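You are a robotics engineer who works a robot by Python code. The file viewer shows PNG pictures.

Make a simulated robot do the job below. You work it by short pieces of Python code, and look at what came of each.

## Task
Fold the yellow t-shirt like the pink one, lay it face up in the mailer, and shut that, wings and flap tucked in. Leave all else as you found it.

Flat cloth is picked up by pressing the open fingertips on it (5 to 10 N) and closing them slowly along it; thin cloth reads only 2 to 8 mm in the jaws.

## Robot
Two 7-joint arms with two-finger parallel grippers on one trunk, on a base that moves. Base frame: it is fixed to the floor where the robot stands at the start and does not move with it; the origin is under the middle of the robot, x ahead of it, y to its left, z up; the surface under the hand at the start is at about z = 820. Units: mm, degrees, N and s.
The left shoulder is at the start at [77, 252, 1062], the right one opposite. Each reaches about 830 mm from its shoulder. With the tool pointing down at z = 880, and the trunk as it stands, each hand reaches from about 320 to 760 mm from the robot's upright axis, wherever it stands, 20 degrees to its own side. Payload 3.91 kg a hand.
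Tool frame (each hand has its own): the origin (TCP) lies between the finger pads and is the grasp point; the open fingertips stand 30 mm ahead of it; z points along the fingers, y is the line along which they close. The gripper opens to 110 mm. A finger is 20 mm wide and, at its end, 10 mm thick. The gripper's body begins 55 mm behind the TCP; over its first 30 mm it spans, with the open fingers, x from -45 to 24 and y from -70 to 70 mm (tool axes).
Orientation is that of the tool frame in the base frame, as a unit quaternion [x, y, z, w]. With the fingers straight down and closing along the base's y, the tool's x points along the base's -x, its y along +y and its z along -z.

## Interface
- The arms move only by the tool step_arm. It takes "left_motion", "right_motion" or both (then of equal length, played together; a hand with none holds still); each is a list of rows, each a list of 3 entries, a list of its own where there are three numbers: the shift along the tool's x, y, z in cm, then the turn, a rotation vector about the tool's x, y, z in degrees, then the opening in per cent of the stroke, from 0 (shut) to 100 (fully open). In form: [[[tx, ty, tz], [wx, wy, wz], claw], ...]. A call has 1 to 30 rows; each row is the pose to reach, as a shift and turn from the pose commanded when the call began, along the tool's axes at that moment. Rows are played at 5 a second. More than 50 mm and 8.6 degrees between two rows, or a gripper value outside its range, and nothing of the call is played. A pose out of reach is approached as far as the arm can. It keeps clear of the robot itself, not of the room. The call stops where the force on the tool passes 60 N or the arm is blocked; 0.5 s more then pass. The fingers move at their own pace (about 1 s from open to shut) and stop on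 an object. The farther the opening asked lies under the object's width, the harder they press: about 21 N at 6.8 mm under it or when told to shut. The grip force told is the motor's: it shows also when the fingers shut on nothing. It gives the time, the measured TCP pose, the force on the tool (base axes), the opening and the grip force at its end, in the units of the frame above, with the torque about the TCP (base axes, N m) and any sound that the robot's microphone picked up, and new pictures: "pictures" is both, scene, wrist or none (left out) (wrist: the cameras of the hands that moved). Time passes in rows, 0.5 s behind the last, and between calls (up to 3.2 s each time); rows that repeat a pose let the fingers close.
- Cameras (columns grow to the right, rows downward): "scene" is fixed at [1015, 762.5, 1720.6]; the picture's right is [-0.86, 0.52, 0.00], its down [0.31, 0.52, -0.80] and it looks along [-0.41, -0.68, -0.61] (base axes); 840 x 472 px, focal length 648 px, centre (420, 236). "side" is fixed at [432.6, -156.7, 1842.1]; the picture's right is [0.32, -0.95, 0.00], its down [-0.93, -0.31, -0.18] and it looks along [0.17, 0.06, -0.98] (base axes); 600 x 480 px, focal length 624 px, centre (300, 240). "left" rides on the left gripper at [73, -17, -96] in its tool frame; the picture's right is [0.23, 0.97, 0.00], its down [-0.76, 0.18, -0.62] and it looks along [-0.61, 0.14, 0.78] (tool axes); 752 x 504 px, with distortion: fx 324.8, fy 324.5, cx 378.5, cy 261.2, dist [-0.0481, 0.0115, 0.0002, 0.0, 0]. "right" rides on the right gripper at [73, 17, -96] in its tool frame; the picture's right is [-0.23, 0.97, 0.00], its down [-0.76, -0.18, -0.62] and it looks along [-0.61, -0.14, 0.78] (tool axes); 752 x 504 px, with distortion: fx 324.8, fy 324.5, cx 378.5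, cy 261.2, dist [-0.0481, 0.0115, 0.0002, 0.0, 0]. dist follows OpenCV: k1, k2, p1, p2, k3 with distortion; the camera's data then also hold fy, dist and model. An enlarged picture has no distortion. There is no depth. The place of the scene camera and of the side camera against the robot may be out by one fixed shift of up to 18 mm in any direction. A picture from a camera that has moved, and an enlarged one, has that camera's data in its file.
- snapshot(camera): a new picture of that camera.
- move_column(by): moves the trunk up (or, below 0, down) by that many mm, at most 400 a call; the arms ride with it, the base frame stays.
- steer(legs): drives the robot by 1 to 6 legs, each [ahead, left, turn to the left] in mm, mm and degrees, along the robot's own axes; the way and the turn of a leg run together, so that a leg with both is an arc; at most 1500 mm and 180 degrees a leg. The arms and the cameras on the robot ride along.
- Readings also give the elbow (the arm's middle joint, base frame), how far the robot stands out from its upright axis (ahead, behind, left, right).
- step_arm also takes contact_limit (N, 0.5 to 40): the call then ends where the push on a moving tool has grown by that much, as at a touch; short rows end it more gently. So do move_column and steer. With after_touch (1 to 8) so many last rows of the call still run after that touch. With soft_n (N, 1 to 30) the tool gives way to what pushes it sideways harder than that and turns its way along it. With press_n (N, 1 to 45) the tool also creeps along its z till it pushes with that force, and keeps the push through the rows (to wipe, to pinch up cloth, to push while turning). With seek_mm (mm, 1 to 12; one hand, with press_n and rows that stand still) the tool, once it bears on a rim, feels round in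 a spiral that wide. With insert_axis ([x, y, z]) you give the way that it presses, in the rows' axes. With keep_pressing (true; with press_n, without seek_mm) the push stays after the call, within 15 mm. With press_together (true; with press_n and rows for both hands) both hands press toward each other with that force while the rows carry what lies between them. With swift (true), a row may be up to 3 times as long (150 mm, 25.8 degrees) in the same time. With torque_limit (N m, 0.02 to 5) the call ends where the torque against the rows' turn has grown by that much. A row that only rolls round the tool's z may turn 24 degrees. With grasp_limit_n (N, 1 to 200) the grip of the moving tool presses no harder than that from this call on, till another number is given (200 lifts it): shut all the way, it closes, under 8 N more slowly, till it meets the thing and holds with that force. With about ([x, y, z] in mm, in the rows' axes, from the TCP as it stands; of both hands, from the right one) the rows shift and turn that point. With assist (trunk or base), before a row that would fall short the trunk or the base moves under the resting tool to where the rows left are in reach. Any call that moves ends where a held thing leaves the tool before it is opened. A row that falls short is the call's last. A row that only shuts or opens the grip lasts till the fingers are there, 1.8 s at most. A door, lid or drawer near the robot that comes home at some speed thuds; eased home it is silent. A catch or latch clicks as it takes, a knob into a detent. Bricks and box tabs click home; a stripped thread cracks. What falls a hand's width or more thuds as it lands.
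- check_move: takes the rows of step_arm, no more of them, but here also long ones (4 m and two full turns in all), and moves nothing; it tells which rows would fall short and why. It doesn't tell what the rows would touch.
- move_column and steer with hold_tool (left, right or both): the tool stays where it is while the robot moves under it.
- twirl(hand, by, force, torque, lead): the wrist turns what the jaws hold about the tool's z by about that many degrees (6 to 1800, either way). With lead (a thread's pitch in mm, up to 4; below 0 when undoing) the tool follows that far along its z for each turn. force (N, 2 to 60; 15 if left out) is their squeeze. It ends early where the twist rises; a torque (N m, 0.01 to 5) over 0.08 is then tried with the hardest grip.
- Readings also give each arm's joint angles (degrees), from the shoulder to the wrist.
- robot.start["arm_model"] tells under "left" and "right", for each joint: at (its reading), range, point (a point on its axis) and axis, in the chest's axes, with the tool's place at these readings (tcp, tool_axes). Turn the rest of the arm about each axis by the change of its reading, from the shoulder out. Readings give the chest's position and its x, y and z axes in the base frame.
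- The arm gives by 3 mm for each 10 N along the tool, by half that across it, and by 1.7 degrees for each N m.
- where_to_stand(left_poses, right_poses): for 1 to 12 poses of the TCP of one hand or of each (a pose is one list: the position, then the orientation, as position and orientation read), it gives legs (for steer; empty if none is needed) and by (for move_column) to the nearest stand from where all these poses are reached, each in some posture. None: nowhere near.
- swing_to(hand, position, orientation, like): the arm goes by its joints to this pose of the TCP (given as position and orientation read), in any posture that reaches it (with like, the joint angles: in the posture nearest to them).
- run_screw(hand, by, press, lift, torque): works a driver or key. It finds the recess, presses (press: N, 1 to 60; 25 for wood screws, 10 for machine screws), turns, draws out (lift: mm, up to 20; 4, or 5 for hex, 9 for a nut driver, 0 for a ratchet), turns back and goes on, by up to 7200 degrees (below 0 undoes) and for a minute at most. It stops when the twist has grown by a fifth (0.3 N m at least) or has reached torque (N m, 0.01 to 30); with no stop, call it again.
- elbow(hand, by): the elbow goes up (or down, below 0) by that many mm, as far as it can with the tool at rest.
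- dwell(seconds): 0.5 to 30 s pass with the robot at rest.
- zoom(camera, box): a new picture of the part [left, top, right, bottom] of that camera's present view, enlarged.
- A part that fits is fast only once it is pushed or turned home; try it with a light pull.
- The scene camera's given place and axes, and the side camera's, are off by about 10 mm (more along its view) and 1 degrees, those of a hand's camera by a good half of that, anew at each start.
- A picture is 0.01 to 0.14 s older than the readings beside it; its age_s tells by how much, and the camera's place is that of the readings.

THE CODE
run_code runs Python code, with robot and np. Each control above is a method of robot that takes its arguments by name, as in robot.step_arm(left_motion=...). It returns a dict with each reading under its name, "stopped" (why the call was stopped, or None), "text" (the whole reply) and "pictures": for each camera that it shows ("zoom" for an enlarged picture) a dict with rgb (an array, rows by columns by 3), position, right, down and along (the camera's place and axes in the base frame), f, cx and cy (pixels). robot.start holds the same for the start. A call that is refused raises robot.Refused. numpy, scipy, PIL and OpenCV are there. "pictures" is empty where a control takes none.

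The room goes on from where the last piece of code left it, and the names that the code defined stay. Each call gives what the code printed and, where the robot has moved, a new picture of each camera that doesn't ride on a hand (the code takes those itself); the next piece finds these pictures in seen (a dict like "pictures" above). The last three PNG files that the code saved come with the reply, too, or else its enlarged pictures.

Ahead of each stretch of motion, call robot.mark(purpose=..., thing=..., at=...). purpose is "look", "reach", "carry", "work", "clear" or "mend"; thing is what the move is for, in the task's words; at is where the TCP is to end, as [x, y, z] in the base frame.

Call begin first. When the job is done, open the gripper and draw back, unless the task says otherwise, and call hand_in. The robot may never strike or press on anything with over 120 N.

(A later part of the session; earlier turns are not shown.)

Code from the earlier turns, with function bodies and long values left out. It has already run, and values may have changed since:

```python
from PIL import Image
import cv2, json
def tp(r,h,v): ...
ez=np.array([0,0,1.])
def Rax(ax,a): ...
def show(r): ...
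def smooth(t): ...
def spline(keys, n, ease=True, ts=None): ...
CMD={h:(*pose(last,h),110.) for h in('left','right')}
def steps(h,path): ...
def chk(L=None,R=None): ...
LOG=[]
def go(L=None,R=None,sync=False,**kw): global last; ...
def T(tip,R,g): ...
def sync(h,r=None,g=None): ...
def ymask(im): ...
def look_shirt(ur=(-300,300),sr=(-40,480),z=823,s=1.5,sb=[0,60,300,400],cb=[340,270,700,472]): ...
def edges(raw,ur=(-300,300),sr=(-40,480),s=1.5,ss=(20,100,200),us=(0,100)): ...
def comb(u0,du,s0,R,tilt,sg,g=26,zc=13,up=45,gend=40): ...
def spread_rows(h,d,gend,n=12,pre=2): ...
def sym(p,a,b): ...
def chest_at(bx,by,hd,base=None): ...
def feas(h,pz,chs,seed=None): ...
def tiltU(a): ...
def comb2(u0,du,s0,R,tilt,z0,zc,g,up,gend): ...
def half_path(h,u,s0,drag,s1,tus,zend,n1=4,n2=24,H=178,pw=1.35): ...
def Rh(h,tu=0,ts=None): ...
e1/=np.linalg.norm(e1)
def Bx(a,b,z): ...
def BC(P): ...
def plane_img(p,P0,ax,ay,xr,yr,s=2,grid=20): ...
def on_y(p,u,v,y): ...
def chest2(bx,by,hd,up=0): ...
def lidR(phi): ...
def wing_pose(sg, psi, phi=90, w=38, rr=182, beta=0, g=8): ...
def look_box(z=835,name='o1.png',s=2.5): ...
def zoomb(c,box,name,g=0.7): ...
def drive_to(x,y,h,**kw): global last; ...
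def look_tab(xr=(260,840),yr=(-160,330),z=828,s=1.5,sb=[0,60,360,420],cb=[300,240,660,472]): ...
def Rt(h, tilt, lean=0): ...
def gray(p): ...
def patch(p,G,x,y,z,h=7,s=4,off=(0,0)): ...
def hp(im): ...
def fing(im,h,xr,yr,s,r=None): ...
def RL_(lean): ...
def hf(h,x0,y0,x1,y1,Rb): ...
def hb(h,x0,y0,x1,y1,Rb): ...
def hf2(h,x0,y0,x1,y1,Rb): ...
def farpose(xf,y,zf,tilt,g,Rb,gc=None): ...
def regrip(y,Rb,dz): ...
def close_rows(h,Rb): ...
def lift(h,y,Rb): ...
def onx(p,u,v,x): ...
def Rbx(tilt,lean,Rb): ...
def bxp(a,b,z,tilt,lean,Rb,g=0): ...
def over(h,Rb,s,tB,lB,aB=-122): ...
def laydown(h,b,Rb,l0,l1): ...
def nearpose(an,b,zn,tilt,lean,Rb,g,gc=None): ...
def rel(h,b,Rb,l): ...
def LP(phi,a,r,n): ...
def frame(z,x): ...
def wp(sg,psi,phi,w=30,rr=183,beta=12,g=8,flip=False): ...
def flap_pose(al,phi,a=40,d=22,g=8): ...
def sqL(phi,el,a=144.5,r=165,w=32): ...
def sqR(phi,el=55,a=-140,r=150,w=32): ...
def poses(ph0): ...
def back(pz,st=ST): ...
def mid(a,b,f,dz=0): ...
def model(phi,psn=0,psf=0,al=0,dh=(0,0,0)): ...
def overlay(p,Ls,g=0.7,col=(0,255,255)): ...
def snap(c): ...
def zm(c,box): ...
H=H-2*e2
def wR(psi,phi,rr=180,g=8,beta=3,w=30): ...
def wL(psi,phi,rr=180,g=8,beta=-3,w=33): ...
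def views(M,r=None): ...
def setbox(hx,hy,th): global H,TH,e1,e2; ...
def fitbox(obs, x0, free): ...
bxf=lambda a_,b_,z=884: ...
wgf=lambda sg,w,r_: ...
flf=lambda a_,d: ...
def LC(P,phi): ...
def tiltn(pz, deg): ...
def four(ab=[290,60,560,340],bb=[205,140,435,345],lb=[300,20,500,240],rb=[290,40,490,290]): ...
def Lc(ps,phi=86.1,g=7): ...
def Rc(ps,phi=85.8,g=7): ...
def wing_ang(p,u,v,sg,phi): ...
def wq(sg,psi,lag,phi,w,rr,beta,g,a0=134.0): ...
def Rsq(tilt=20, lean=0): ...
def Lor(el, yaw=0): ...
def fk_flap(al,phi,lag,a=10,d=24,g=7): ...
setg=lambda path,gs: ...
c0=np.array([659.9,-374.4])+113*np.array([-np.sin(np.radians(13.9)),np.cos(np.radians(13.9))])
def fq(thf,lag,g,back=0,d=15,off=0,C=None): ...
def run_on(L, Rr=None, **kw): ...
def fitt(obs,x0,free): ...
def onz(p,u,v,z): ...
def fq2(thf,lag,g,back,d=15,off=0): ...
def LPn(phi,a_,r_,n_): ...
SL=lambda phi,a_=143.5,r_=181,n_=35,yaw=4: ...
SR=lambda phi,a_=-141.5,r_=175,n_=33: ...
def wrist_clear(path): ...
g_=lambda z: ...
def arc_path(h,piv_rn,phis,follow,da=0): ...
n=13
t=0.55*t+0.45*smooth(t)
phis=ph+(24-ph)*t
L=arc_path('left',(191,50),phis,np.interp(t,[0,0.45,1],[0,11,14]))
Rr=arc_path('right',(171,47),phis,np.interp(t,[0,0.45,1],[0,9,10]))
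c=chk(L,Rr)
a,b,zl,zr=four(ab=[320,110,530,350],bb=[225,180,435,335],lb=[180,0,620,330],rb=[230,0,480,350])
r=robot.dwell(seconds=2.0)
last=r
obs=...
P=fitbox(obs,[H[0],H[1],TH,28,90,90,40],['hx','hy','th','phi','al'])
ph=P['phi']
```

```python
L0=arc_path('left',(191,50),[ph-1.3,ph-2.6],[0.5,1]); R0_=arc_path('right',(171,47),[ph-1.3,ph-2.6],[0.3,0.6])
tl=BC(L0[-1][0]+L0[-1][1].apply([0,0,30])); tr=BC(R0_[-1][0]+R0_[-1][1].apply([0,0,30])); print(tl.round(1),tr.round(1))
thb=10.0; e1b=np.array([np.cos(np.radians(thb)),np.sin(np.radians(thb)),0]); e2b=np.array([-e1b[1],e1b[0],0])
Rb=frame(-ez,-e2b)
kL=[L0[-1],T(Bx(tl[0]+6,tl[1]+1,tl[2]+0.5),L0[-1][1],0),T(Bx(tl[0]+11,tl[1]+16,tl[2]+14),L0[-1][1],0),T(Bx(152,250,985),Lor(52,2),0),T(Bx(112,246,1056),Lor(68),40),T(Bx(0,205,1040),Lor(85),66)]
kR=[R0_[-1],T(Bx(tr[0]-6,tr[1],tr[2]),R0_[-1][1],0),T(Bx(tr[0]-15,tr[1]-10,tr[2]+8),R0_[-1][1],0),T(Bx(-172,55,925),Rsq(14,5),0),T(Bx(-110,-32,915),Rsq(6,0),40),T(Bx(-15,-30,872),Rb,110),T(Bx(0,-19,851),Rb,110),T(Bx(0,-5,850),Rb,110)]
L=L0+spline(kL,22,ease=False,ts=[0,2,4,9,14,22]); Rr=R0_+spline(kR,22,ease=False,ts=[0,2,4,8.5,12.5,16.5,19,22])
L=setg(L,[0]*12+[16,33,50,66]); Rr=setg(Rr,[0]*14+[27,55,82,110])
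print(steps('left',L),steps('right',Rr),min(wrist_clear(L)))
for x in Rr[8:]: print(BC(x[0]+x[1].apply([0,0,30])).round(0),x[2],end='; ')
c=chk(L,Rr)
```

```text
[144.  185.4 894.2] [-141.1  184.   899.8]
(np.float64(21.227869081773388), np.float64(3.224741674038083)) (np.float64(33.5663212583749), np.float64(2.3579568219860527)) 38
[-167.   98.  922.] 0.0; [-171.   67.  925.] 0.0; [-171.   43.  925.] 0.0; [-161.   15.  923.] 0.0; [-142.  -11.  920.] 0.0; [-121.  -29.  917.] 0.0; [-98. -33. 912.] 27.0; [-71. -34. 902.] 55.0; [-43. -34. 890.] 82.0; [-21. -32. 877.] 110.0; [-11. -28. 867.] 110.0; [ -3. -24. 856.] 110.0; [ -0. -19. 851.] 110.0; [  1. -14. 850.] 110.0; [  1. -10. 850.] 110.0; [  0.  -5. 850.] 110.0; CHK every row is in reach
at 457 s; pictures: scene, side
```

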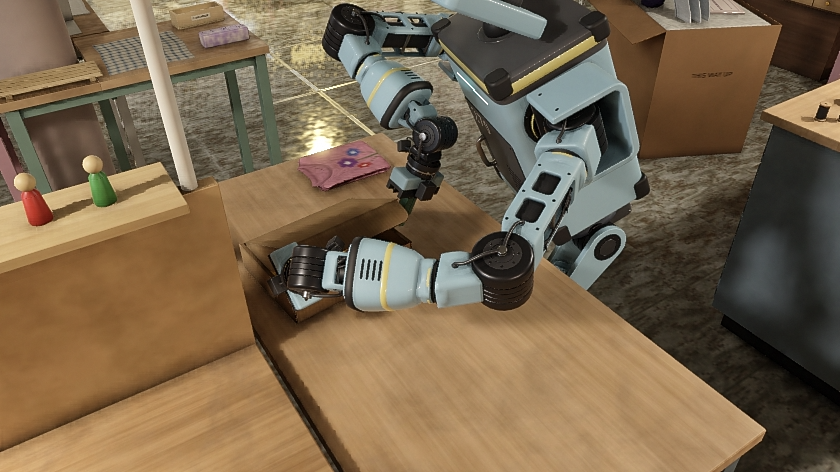

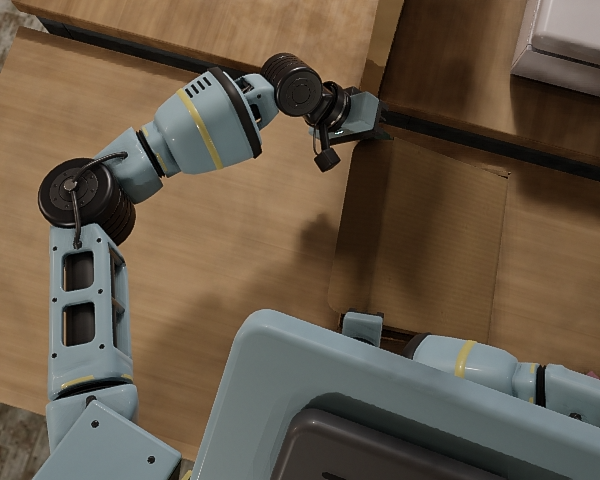

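```python
L0=arc_path('left',(191,50),[ph-1.0,ph-2.0],[0.5,1]); R0_=arc_path('right',(171,47),[ph-1.0,ph-2.0],[0.3,0.6])
tl=BC(L0[-1][0]+L0[-1][1].apply([0,0,30])); tr=BC(R0_[-1][0]+R0_[-1][1].apply([0,0,30]))
kL=[L0[-1],T(Bx(tl[0]+6,tl[1]+1,tl[2]+0.5),L0[-1][1],0),T(Bx(tl[0]+11,tl[1]+16,tl[2]+14),L0[-1][1],0),T(Bx(153,256,1000),Lor(52,2),0),T(Bx(112,246,1058),Lor(68),40),T(Bx(0,205,1040),Lor(85),66)]
kR=[R0_[-1],T(Bx(tr[0]-6,tr[1],tr[2]),R0_[-1][1],0),T(Bx(tr[0]-15,tr[1]-10,tr[2]+8),R0_[-1][1],0),T(Bx(-172,55,925),Rsq(14,5),0),T(Bx(-110,-32,915),Rsq(6,0),40),T(Bx(-15,-30,872),Rb,110),T(Bx(0,-19,851),Rb,110),T(Bx(0,-5,850),Rb,110)]
L=L0+spline(kL,22,ease=False,ts=[0,2,4,9.5,14,22]); Rr=R0_+spline(kR,22,ease=False,ts=[0,2,4,8.5,12.5,16.5,19,22])
L=setg(L,[0]*13+[16,33,50,66]); Rr=setg(Rr,[0]*14+[27,55,82,110])
c=chk(L,Rr)
if 'every row' in c['text']:
    robot.mark(purpose='reach',thing='flap of the mailer',at=[float(x) for x in L[-1][0]])
    r=go(L,Rr)
    a,b,zl,zr=four(ab=[300,100,530,360],bb=[215,150,445,345],lb=[200,0,700,330],rb=[100,60,660,340])
```

```text
CHK every row is in reach
left [ 618.  -190.4 1069.2] [-0.077  0.996 -0.043  0.004] F [-0.3, -0.1, -1.8] T [0.02, -0.01, -0.02] w 65.8 g 0.1 q [124.  39. -84. 107. 100. -94.  90.] el [ 543.  120. 1209.]
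right [ 649.  -400.   880.2] [ 0.765 -0.644 -0.001  0.001] F [0.6, -0.6, -0.2] T [0.02, 0.0, -0.04] w 109.3 g 0.0 q [ 118.   12. -112.   77.   99.  -70.  -50.] el [ 443. -605. 1173.]
t 462.0 stopped None base [124.8, -239.1, -12.3] chest [162.6, -243.3, 1168.2] [0.8888, -0.1933, -0.4155] trunk [-423.0, 91.0] out [618.0, 282.0, 503.0, 370.0]
  | left joints allow a turn about the tool's z of: [260.0, -80.0] / right joints allow a turn about the tool's z of: [230.0, -120.0]
  err left [ 0.4 -2.  -0.7] 0.4
  err right [ 0.3 -1.3  0.2] 0.2
at 462 s; pictures: scene, side, z1.png, z2.png, h.png
```

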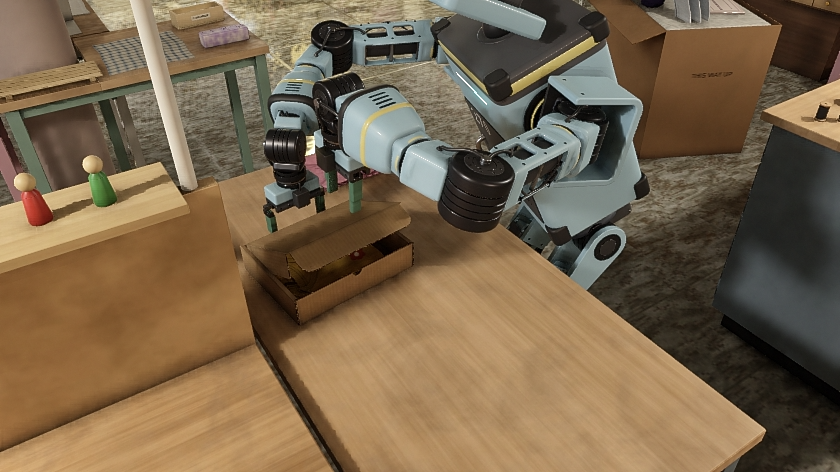

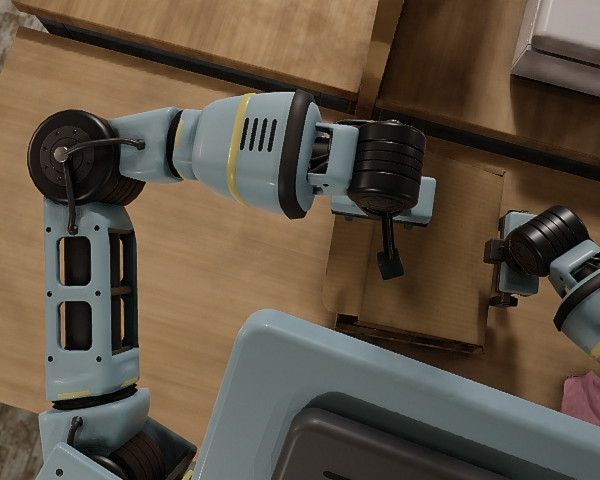

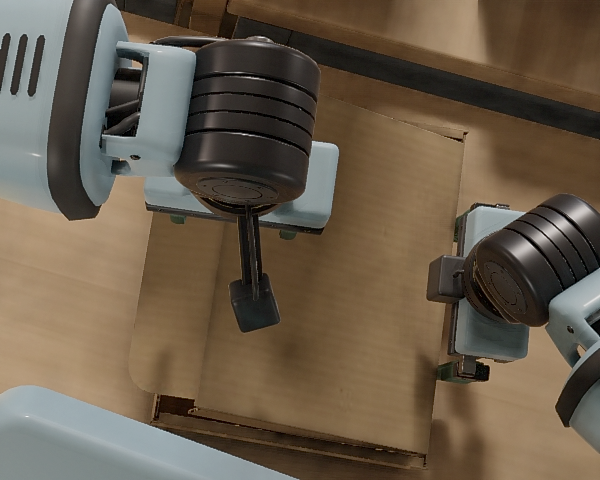

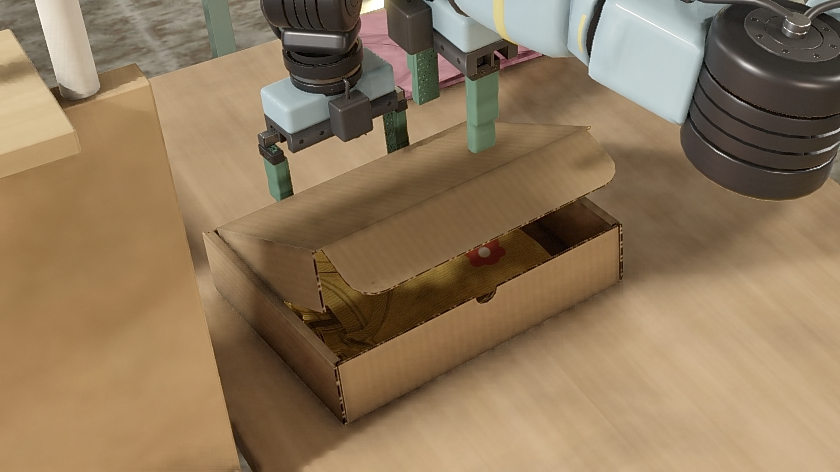

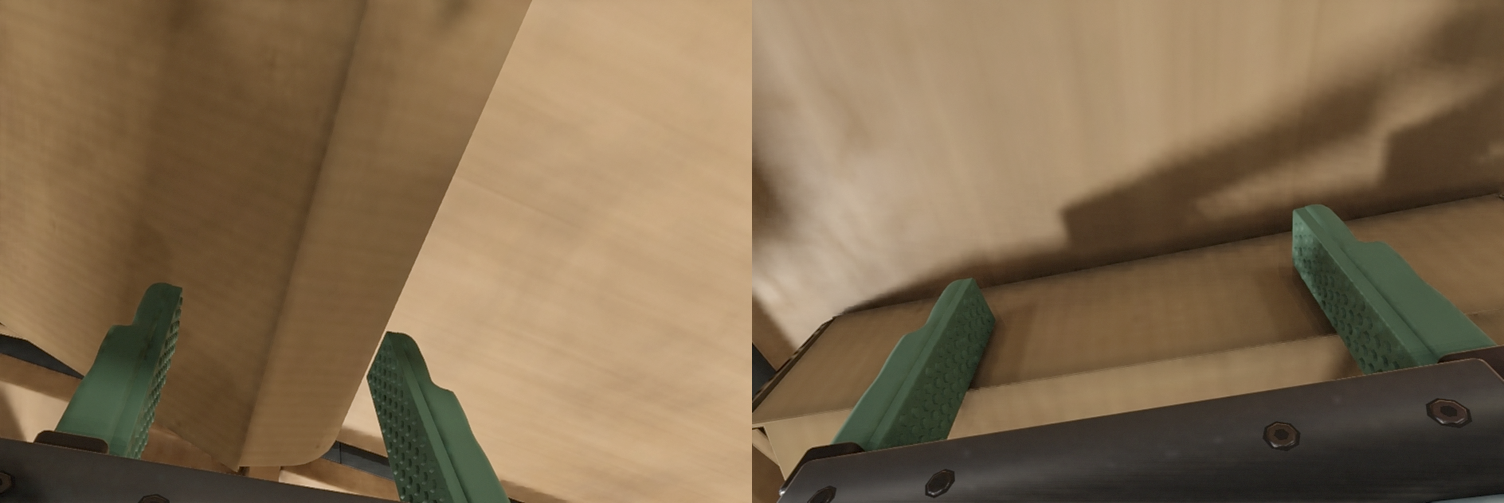

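```python
obs=[(b,339,365,bxf(145,225)),(b,621,224,bxf(-145,225)),(b,346,424,bxf(145,225,820)),(b,622,279,bxf(-145,225,820)),(b,204,234,bxf(145,0)),(a,467,132,bxf(145,0)),(a,426,468,bxf(-145,0)),(a,151,424,bxf(-145,225)),
(b,314,251,flf(133,0)),(b,590,126,flf(-133,0)),(a,193,413,flf(-133,0)),(zl,240,471,flf(133,0)),(b,375,293,flf(106,58)),(a,128,366,flf(-106,58)),(zl,333,446,flf(106,58)),(b,323,308,wgf(1,54,196)),(zr,81,318,bxf(145,-1,820))]
P=fitbox(obs,[H[0],H[1],TH,25,88,88,40],['hx','hy','th','phi','al']); ph=P['phi']
for h in('left','right'): print(h,BC(tp(last,h,[0,0,30])).round(1))
print('brace fingers',BC(tp(last,'right',[-10,60,10])).round(1),BC(tp(last,'right',[-10,-60,10])).round(1))
M=model(ph,88,88,P['al'])
Image.fromarray(overlay(b,M)).save('z2.png'); Image.fromarray(np.hstack([overlay(zl,M),overlay(zr,M)])).save('h.png')
print('centre shift',Bx(0,113,0)[:2]-c0)
```

```text
{'hx': 646.9, 'hy': -389.3, 'th': 8.4, 'phi': 26.1, 'psn': 88.0, 'psf': 88.0, 'al': 44.8} [3.7 1.7 2.1 2.2 0.8 1.3 2.1 1.4 1.9 1.  4.5 5.3 9.5 3.7 3.4 2.6 2.4]
left [5.0000e-01 1.9840e+02 1.0393e+03]
right [ 5.000e-01 -1.090e+01  8.502e+02]
brace fingers [-59.7  -2.4 870.4] [6.03e+01 6.00e-01 8.70e+02]
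centre shift [ -2.35822192 -12.81969904]
at 462 s; pictures: z2.png, h.png
```

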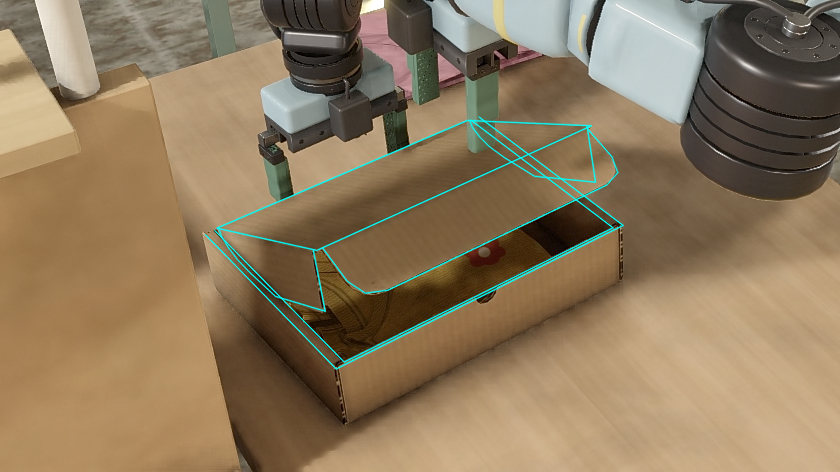

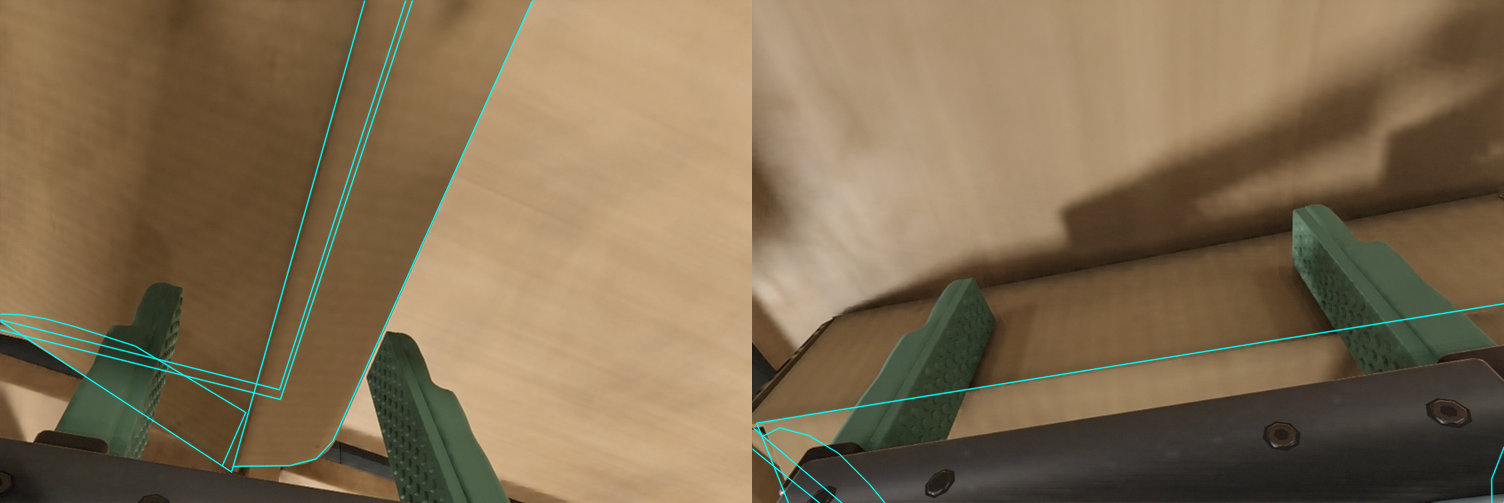

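```python
from scipy.optimize import brentq
def tuck(phi,al,g=52,d=36,gap=1.5,off=0.7,back=0.0,a_=0):
    c_,s_=np.cos(np.radians(phi)),np.sin(np.radians(phi)); tf=np.radians(phi-al)
    F=np.array([221*c_+d*np.cos(tf)-off*np.sin(tf)-back,884+221*s_+d*np.sin(tf)+off*np.cos(tf)])
    def f(el):
        U=F+g*np.array([-np.sin(np.radians(el)),np.cos(np.radians(el))]); return -(U[0]+back)*s_+(U[1]-884)*c_-(1.5+gap)
    el=brentq(f,phi+5,120); m=F+g/2*np.array([-np.sin(np.radians(el)),np.cos(np.radians(el))])
    return T(Bx(a_,m[0],m[1]),Lor(el),g),el,F
seq=[(26,45),(24.2,56),(21.8,70),(19.3,86),(17.7,98),(17.1,105)]
ks=[tuck(p_,al_,back=np.interp(al_,[45,70],[0,1]))[0] for p_,al_ in seq]
for p_,al_ in seq: print(p_,al_,np.round(tuck(p_,al_)[1],1),tuck(p_,al_)[2].round(1))
pre=(ks[0][0]+np.array([0,0,18.]),ks[0][1],52)
L=spline([CMD['left'],pre]+ks,17,ease=False,ts=[0,3.2,5,7,9.3,12,14.6,17]); L=setg(L,[58,52])
print(steps('left',L)); c=chk(L)
if 'every row' in c['text']:
    robot.mark(purpose='work',thing='flap of the mailer',at=[float(x) for x in L[-1][0]])
    r=go(L)
    a,b,zl,zr=four(ab=[300,100,530,360],bb=[270,220,430,330],lb=[250,40,650,330],rb=[100,60,660,340])
```

```text
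26 45 83.5 [232.9 969.8]
24.2 56 75.6 [232.5 956.2]
21.8 70 67.1 [229.7 939.7]
19.3 86 60.9 [223.5 924.3]
17.7 98 59.5 [217.3 915.8]
17.1 105 60.2 [213.2 913. ]
(np.float64(18.14730027402189), np.float64(3.9446770541953016))
CHK every row is in reach
left [ 615.8 -184.5  951.6] [-0.074  0.965 -0.251  0.018] F [-3.0, 7.4, 2.8] T [0.29, 0.09, 0.03] w 52.7 g 2.1 q [102.  54. -84. 117.  86. -61.  84.] el [ 496.  196. 1122.]
right [ 649.6 -403.   880.7] [ 0.762 -0.648  0.001  0.002] F [2.2, -4.7, 0.3] T [-0.01, 0.02, -0.26] w 109.6 g 0.7 q [ 118.   12. -113.   76.   99.  -70.  -50.] el [ 442. -604. 1171.]
t 465.7 stopped None base [124.8, -239.1, -12.3] chest [160.4, -243.4, 1171.3] [0.8918, -0.194, -0.4087] trunk [-423.0, 91.0] out [619.0, 280.0, 569.0, 370.0]
  | left joints allow a turn about the tool's z of: [250.0, -90.0]
  err left [-1.3  2.4 -0.4] 0.7
at 466 s; pictures: scene, side, z1.png, z2.png, h.png
```

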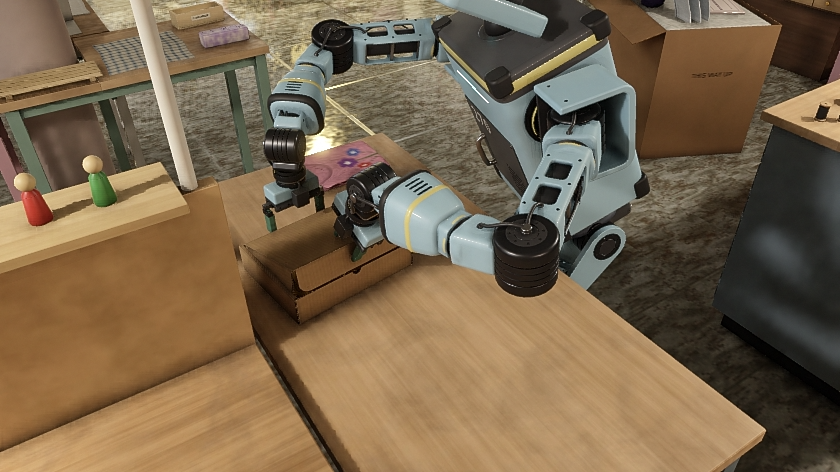

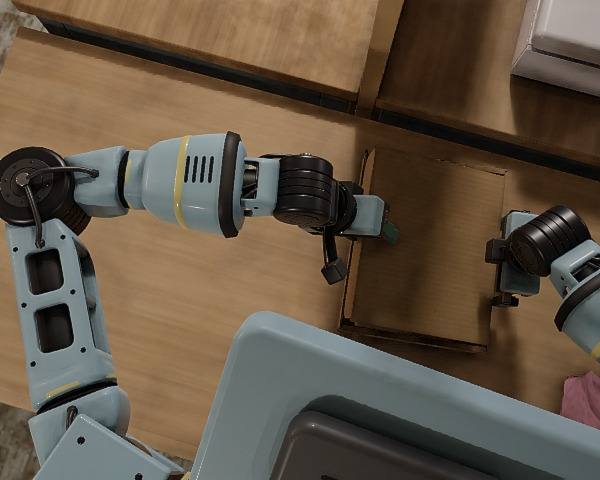

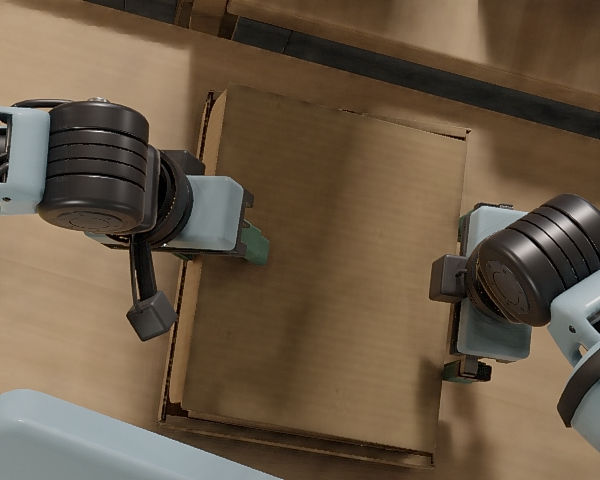

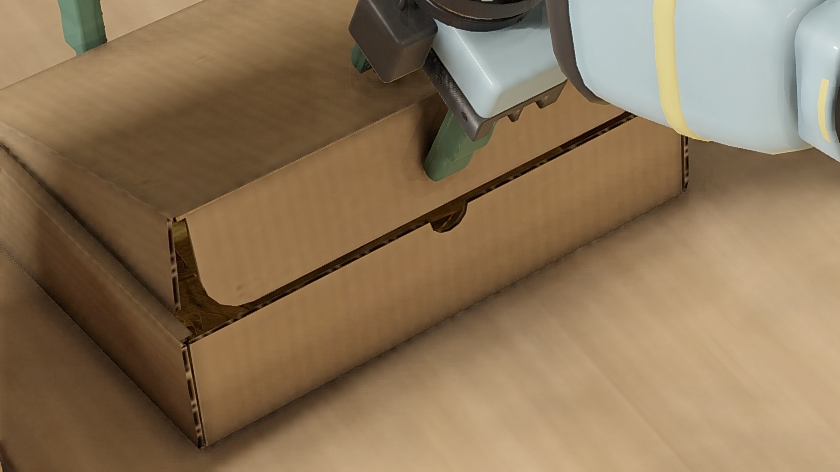

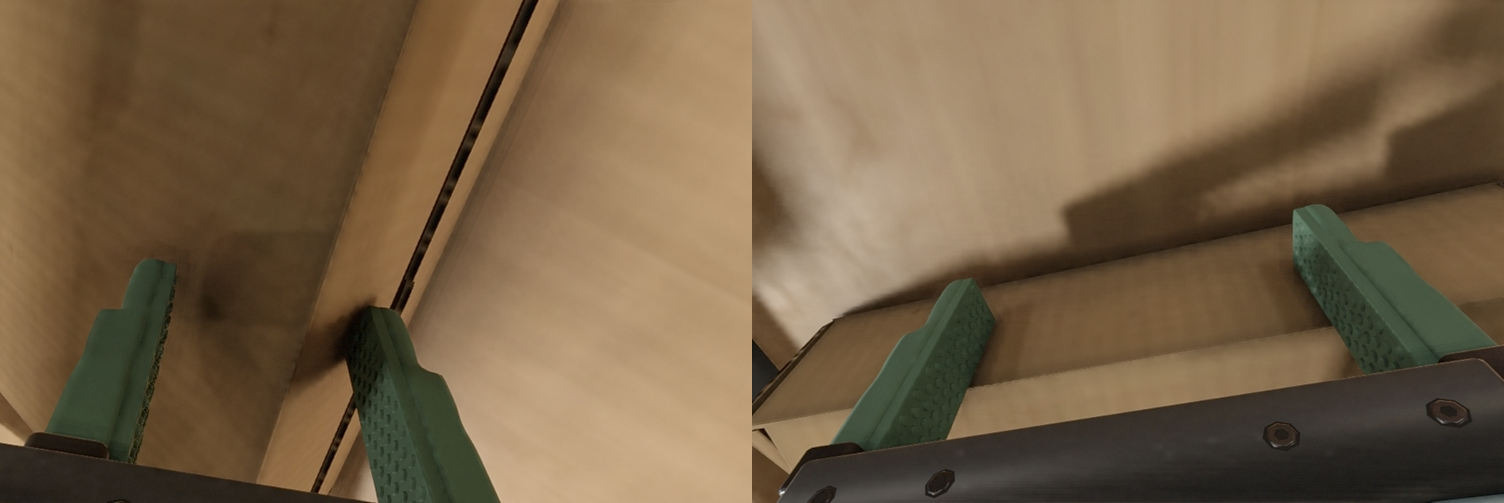

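```python
za=zoomb('side',[325,280,385,345],'z1.png'); zb=zoomb('side',[345,135,405,200],'z2.png'); zc=zoomb('left',[400,60,560,240],'z3.png')
Image.fromarray(np.hstack([np.array(Image.open('z1.png')),np.array(Image.open('z2.png'))])).save('z1.png'); Image.open('z3.png').save('h.png')
print(za['f'],za['cx'],za['cy'])
```

```text
4611.1 -106.2 -295.4
at 466 s; pictures: z3.png, z1.png, h.png
```

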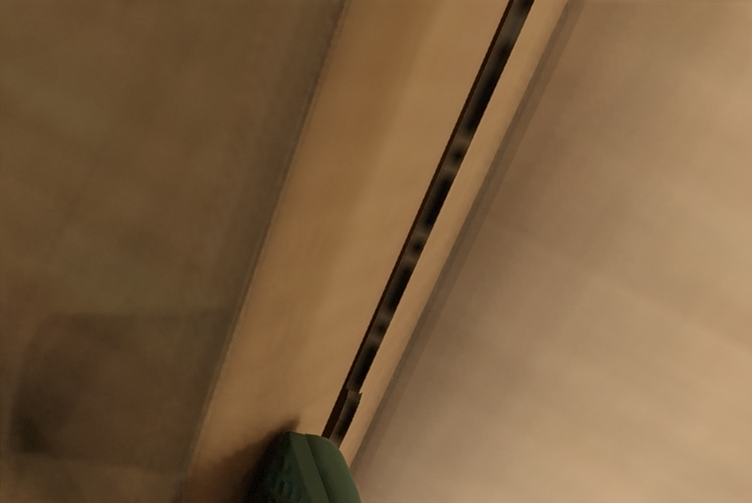

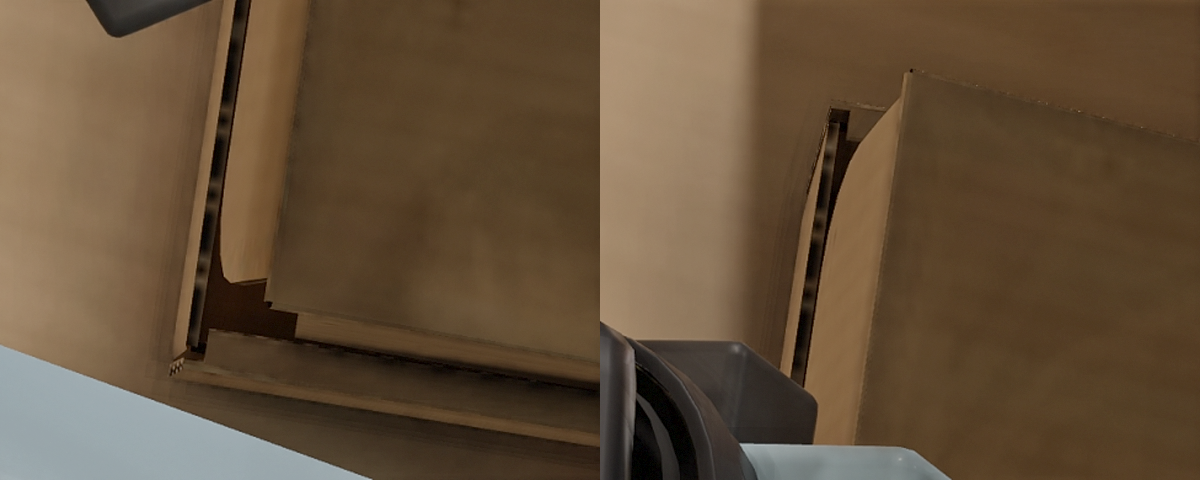

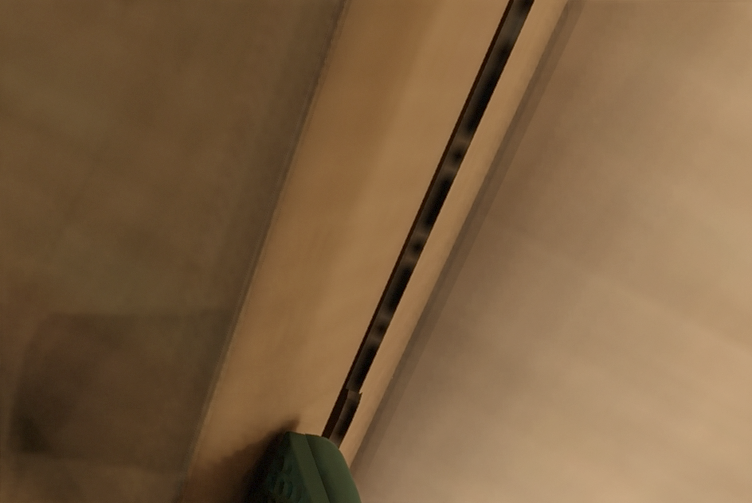

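```python
def Upose(U,el,g):
    m=np.array(U)-g/2*np.array([-np.sin(np.radians(el)),np.cos(np.radians(el))]); return T(Bx(0,m[0],m[1]),Lor(el),g)
_,el0,F0=tuck(17.1,105,back=1); U0=F0+52*np.array([-np.sin(np.radians(el0)),np.cos(np.radians(el0))]); print(U0.round(1),el0)
ks=[CMD['left'],Upose(U0+[-2.5,-1],el0,52),Upose(U0+[-3,-10],el0,52),Upose(U0+[-2.5,-19.5],el0+1,52),Upose([166.5,914],68,56),Upose([168,906],77,62),Upose([169,896],85,68),Upose([170,886],90,68),Upose([170,877],90,68)]
L=[ks[1],ks[2],ks[3],ks[4]]+spline([ks[4],ks[5]],2,ease=False)+spline([ks[5],ks[6]],2,ease=False)+[ks[7],ks[8]]
L=setg(L,[52,52,52,56,60,64,68])
print(steps('left',L)); c=chk(L)
if 'every row' in c['text']:
    robot.mark(purpose='work',thing='flap and lid of the mailer',at=[float(x) for x in L[-1][0]])
    r=go(L,contact_limit=12)
    print('upper tip',BC(tp(last,'left',[0,-last['left_width']/2,30])).round(1))
    a,b,zl,zr=four(ab=[300,100,530,360],bb=[225,190,435,335],lb=[200,0,700,330],rb=[100,60,660,340])
```

```text
[167.1 938.9] 60.22246725861681
(np.float64(9.013878188659973), np.float64(6.777532741383195))
CHK every row is in reach
left [ 616.5 -188.4  912.5] [-0.073  0.997 -0.001  0.001] F [-0.4, 0.3, 3.4] T [-0.11, -0.02, -0.03] w 67.4 g 0.0 q [109.  37. -93. 107.  84. -85.  91.] el [ 547.  111. 1134.]
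right [ 649.5 -399.8  879.4] [ 0.765 -0.644  0.     0.001] F [0.7, 0.3, 0.4] T [-0.01, -0.02, 0.02] w 109.5 g 0.0 q [ 118.   12. -112.   76.   99.  -70.  -50.] el [ 442. -604. 1174.]
t 469.1 stopped stopped in row 10 (left hand): the force on the tool changed by as much as was asked; the commanded pose now lies on the row's line, as far along as the tool got base [124.8, -239.1, -12.3] chest [160.2, -243.6, 1169.9] [0.8904, -0.1936, -0.4119] trunk [-423.0, 91.0] out [618.0, 281.0, 491.0, 369.0]
  | left joints allow a turn about the tool's z of: [260.0, -80.0] / stopped in row 10 (left hand): the force on the tool changed by as much as was asked; the commanded pose now lies on the row's line, as far along as the tool got
  err left [-0.6 -0.9  5.5] 0.2
upper tip [-7.000e-01  1.694e+02  8.826e+02]
at 469 s; pictures: scene, side, z1.png, z2.png, h.png
```

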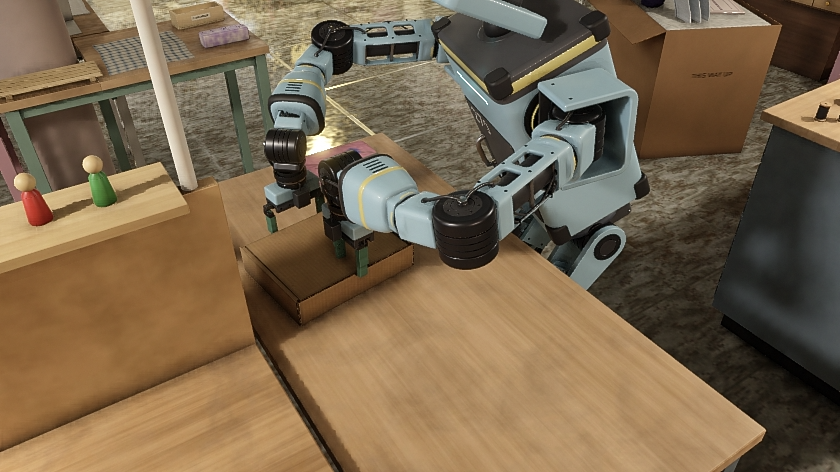

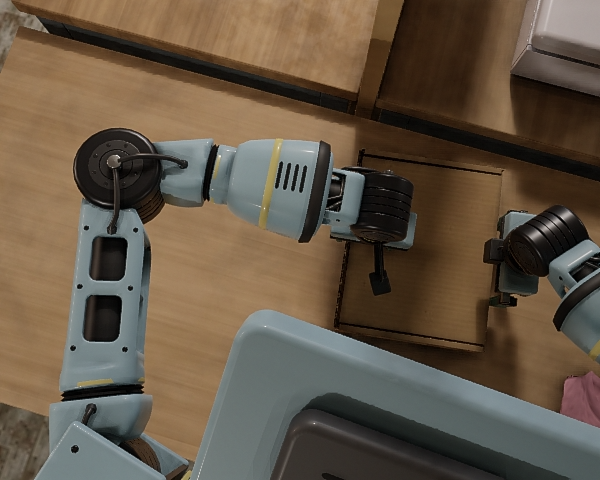

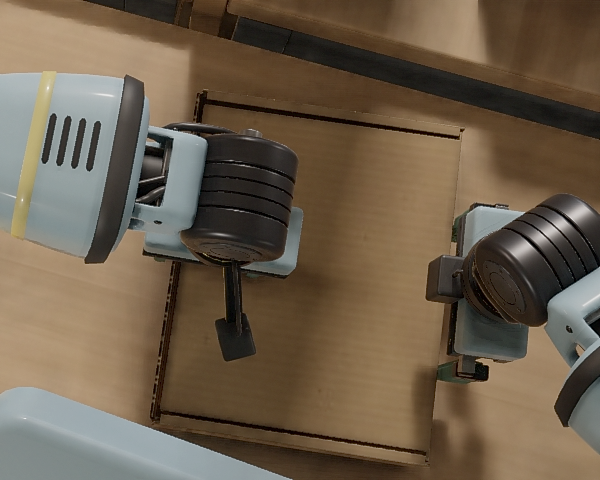

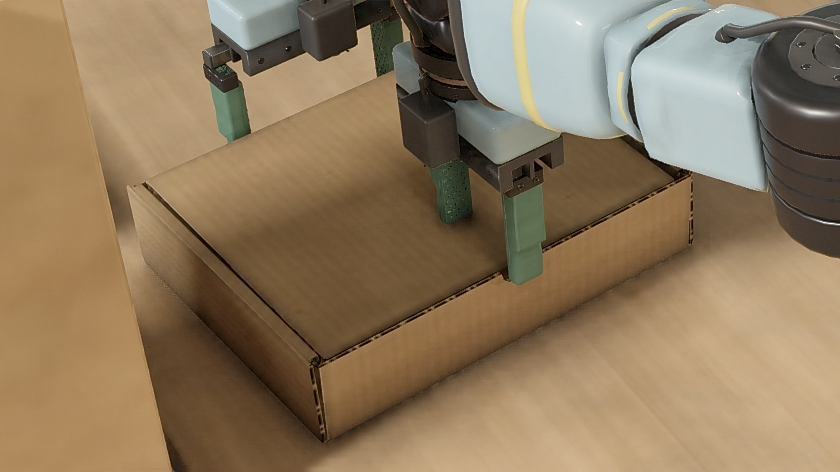

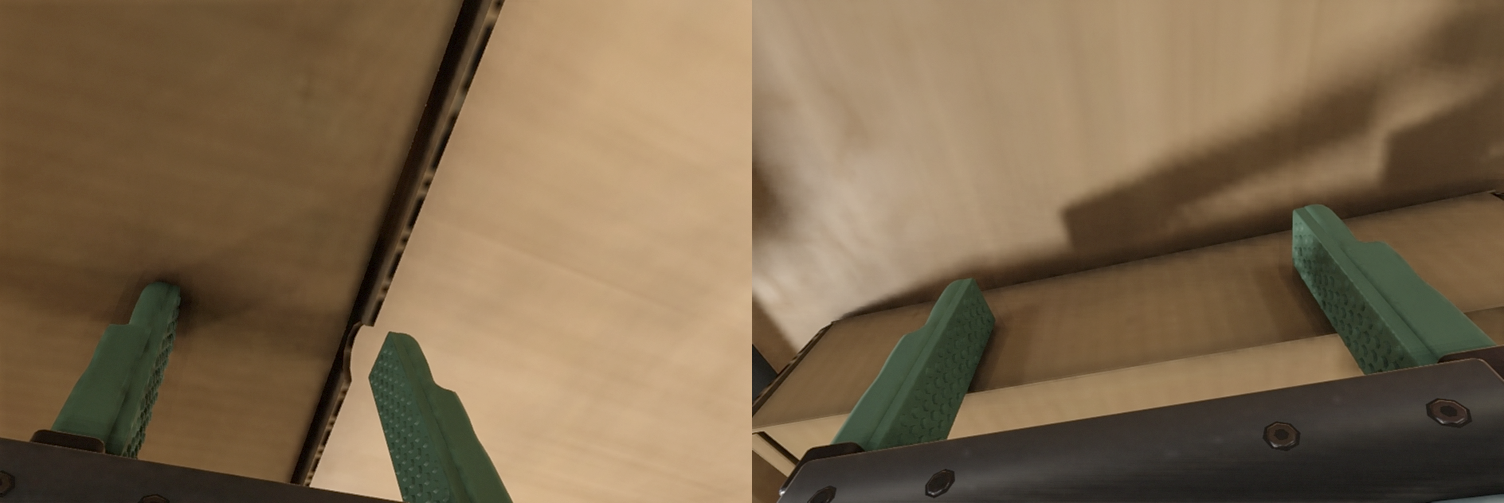

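```python
sync('left',g=68)
pL,RL_,_=CMD['left']; pR,RR_,_=CMD['right']
kL=[CMD['left'],(pL+[0,0,30],RL_,80),(pL+[-35,35,110],RL_,110),(pL+[-110,130,170],RL_,110)]
kR=[CMD['right'],(pR-12*e2b+[0,0,12],RR_,110),(pR+[-25,-40,115],RR_,110),(pR+[-110,-75,205],RR_,110)]
L=spline(kL,13,ts=[0,3,7,12]); Rr=spline(kR,13,ts=[0,2.2,7,12]); L=setg(L,[68,68,68,82,96,110])
print(steps('left',L),steps('right',Rr)); c=chk(L,Rr)
if 'every row' in c['text']:
    robot.mark(purpose='clear',thing='mailer',at=[float(x) for x in L[-1][0]])
    r=go(L,Rr)
    b1=zoomb('scene',[225,190,435,335],'z2.png'); a1=zoomb('side',[300,110,530,370],'z1.png')
```

```text
(np.float64(30.959722876488346), np.float64(1.5902773407317584e-15)) (np.float64(30.732899442979644), np.float64(0.0))
CHK every row is in reach
left [ 506.6  -60.4 1083.3] [-0.072  0.997  0.     0.   ] F [0.2, 0.1, -0.6] T [0.0, 0.01, -0.01] w 109.8 g 0.0 q [ 127.   63.  -80.  135.  110. -101.   95.] el [ 463.  240. 1205.]
right [ 536.8 -474.9 1085. ] [ 0.765 -0.644  0.     0.   ] F [-1.3, -0.1, 0.0] T [0.04, 0.0, 0.02] w 109.5 g 0.1 q [ 142.   35. -104.  107.  112.  -86.  -44.] el [ 345. -715. 1286.]
t 472.2 stopped None base [124.8, -239.1, -12.3] chest [161.4, -243.3, 1169.2] [0.8894, -0.1934, -0.4142] trunk [-423.0, 91.0] out [525.0, 281.0, 601.0, 490.0]
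  | left joints allow a turn about the tool's z of: [270.0, -80.0] / right joints allow a turn about the tool's z of: [230.0, -130.0]
  err left [ 0.1 -2.   1.8] 0.2
  err right [-1.9 -1.2  0. ] 0.2
at 472 s; pictures: scene, side, z2.png, z1.png
```

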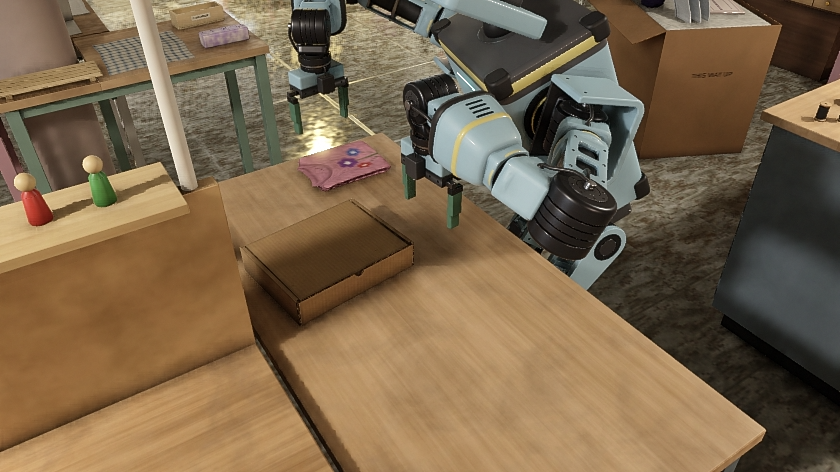

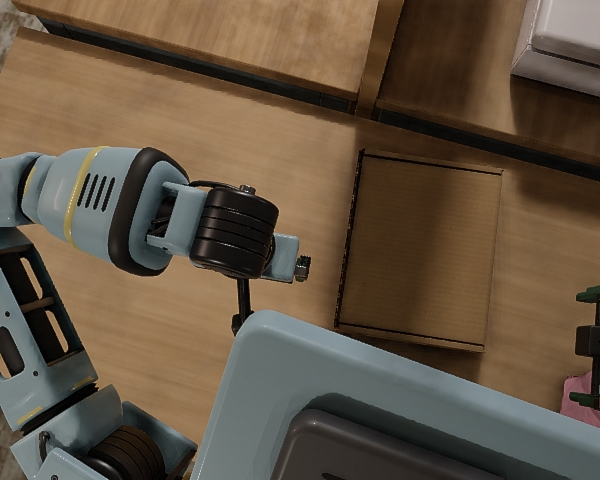

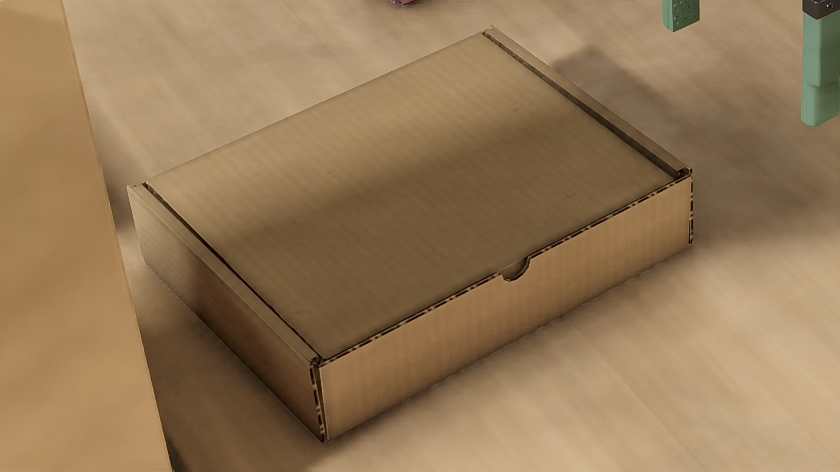

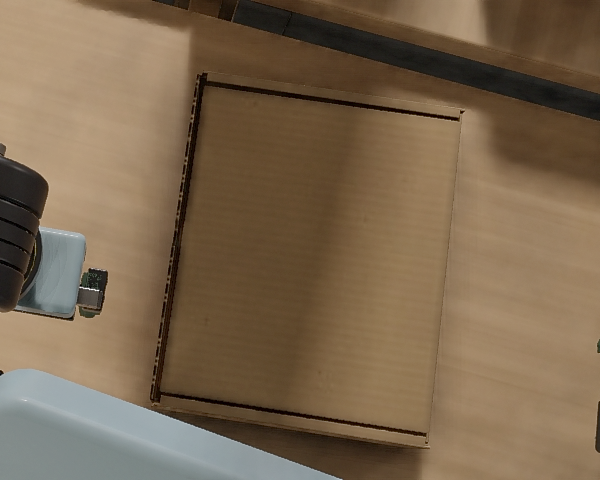

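```python
r=robot.dwell(seconds=8); last=r
b2=zoomb('scene',[225,190,435,335],'z2.png')
d=np.abs(cv2.GaussianBlur(b2['rgb'].astype(float),(0,0),2)-cv2.GaussianBlur(b1['rgb'].astype(float),(0,0),2)).max(2); print('max diff',d.max().round(1),(d>15).sum())
obs=[(b2,317,364,bxf(145,225)),(b2,692,171,bxf(-145,225)),(b2,128,187,bxf(145,0)),(b2,491,25,bxf(-145,0)),(a1,464,111,bxf(145,0)),(a1,428,446,bxf(-145,0)),(a1,199,72,bxf(145,225)),(a1,151,405,bxf(-145,225))]
P=fitbox(obs,[H[0],H[1],TH,0,90,90,90],['hx','hy','th']); print('centre shift',(Bx(0,113,0)[:2]-c0).round(1))
s0=robot.start['pictures']; Image.fromarray(np.vstack([s0['scene']['rgb'],snap('scene')['rgb']])).save('z1.png')
Image.fromarray(np.hstack([s0['side']['rgb'],snap('side')['rgb']])).save('h.png')
```

```text
max diff 31.9 277
{'hx': 649.3, 'hy': -387.3, 'th': 9.5, 'phi': 0.0, 'psn': 90.0, 'psf': 90.0, 'al': 90.0} [3.  1.2 1.  1.5 2.8 2.4 1.8 2.4]
centre shift [ -2.2 -11.1]
at 480 s; pictures: scene, side, z2.png, z1.png, h.png
```

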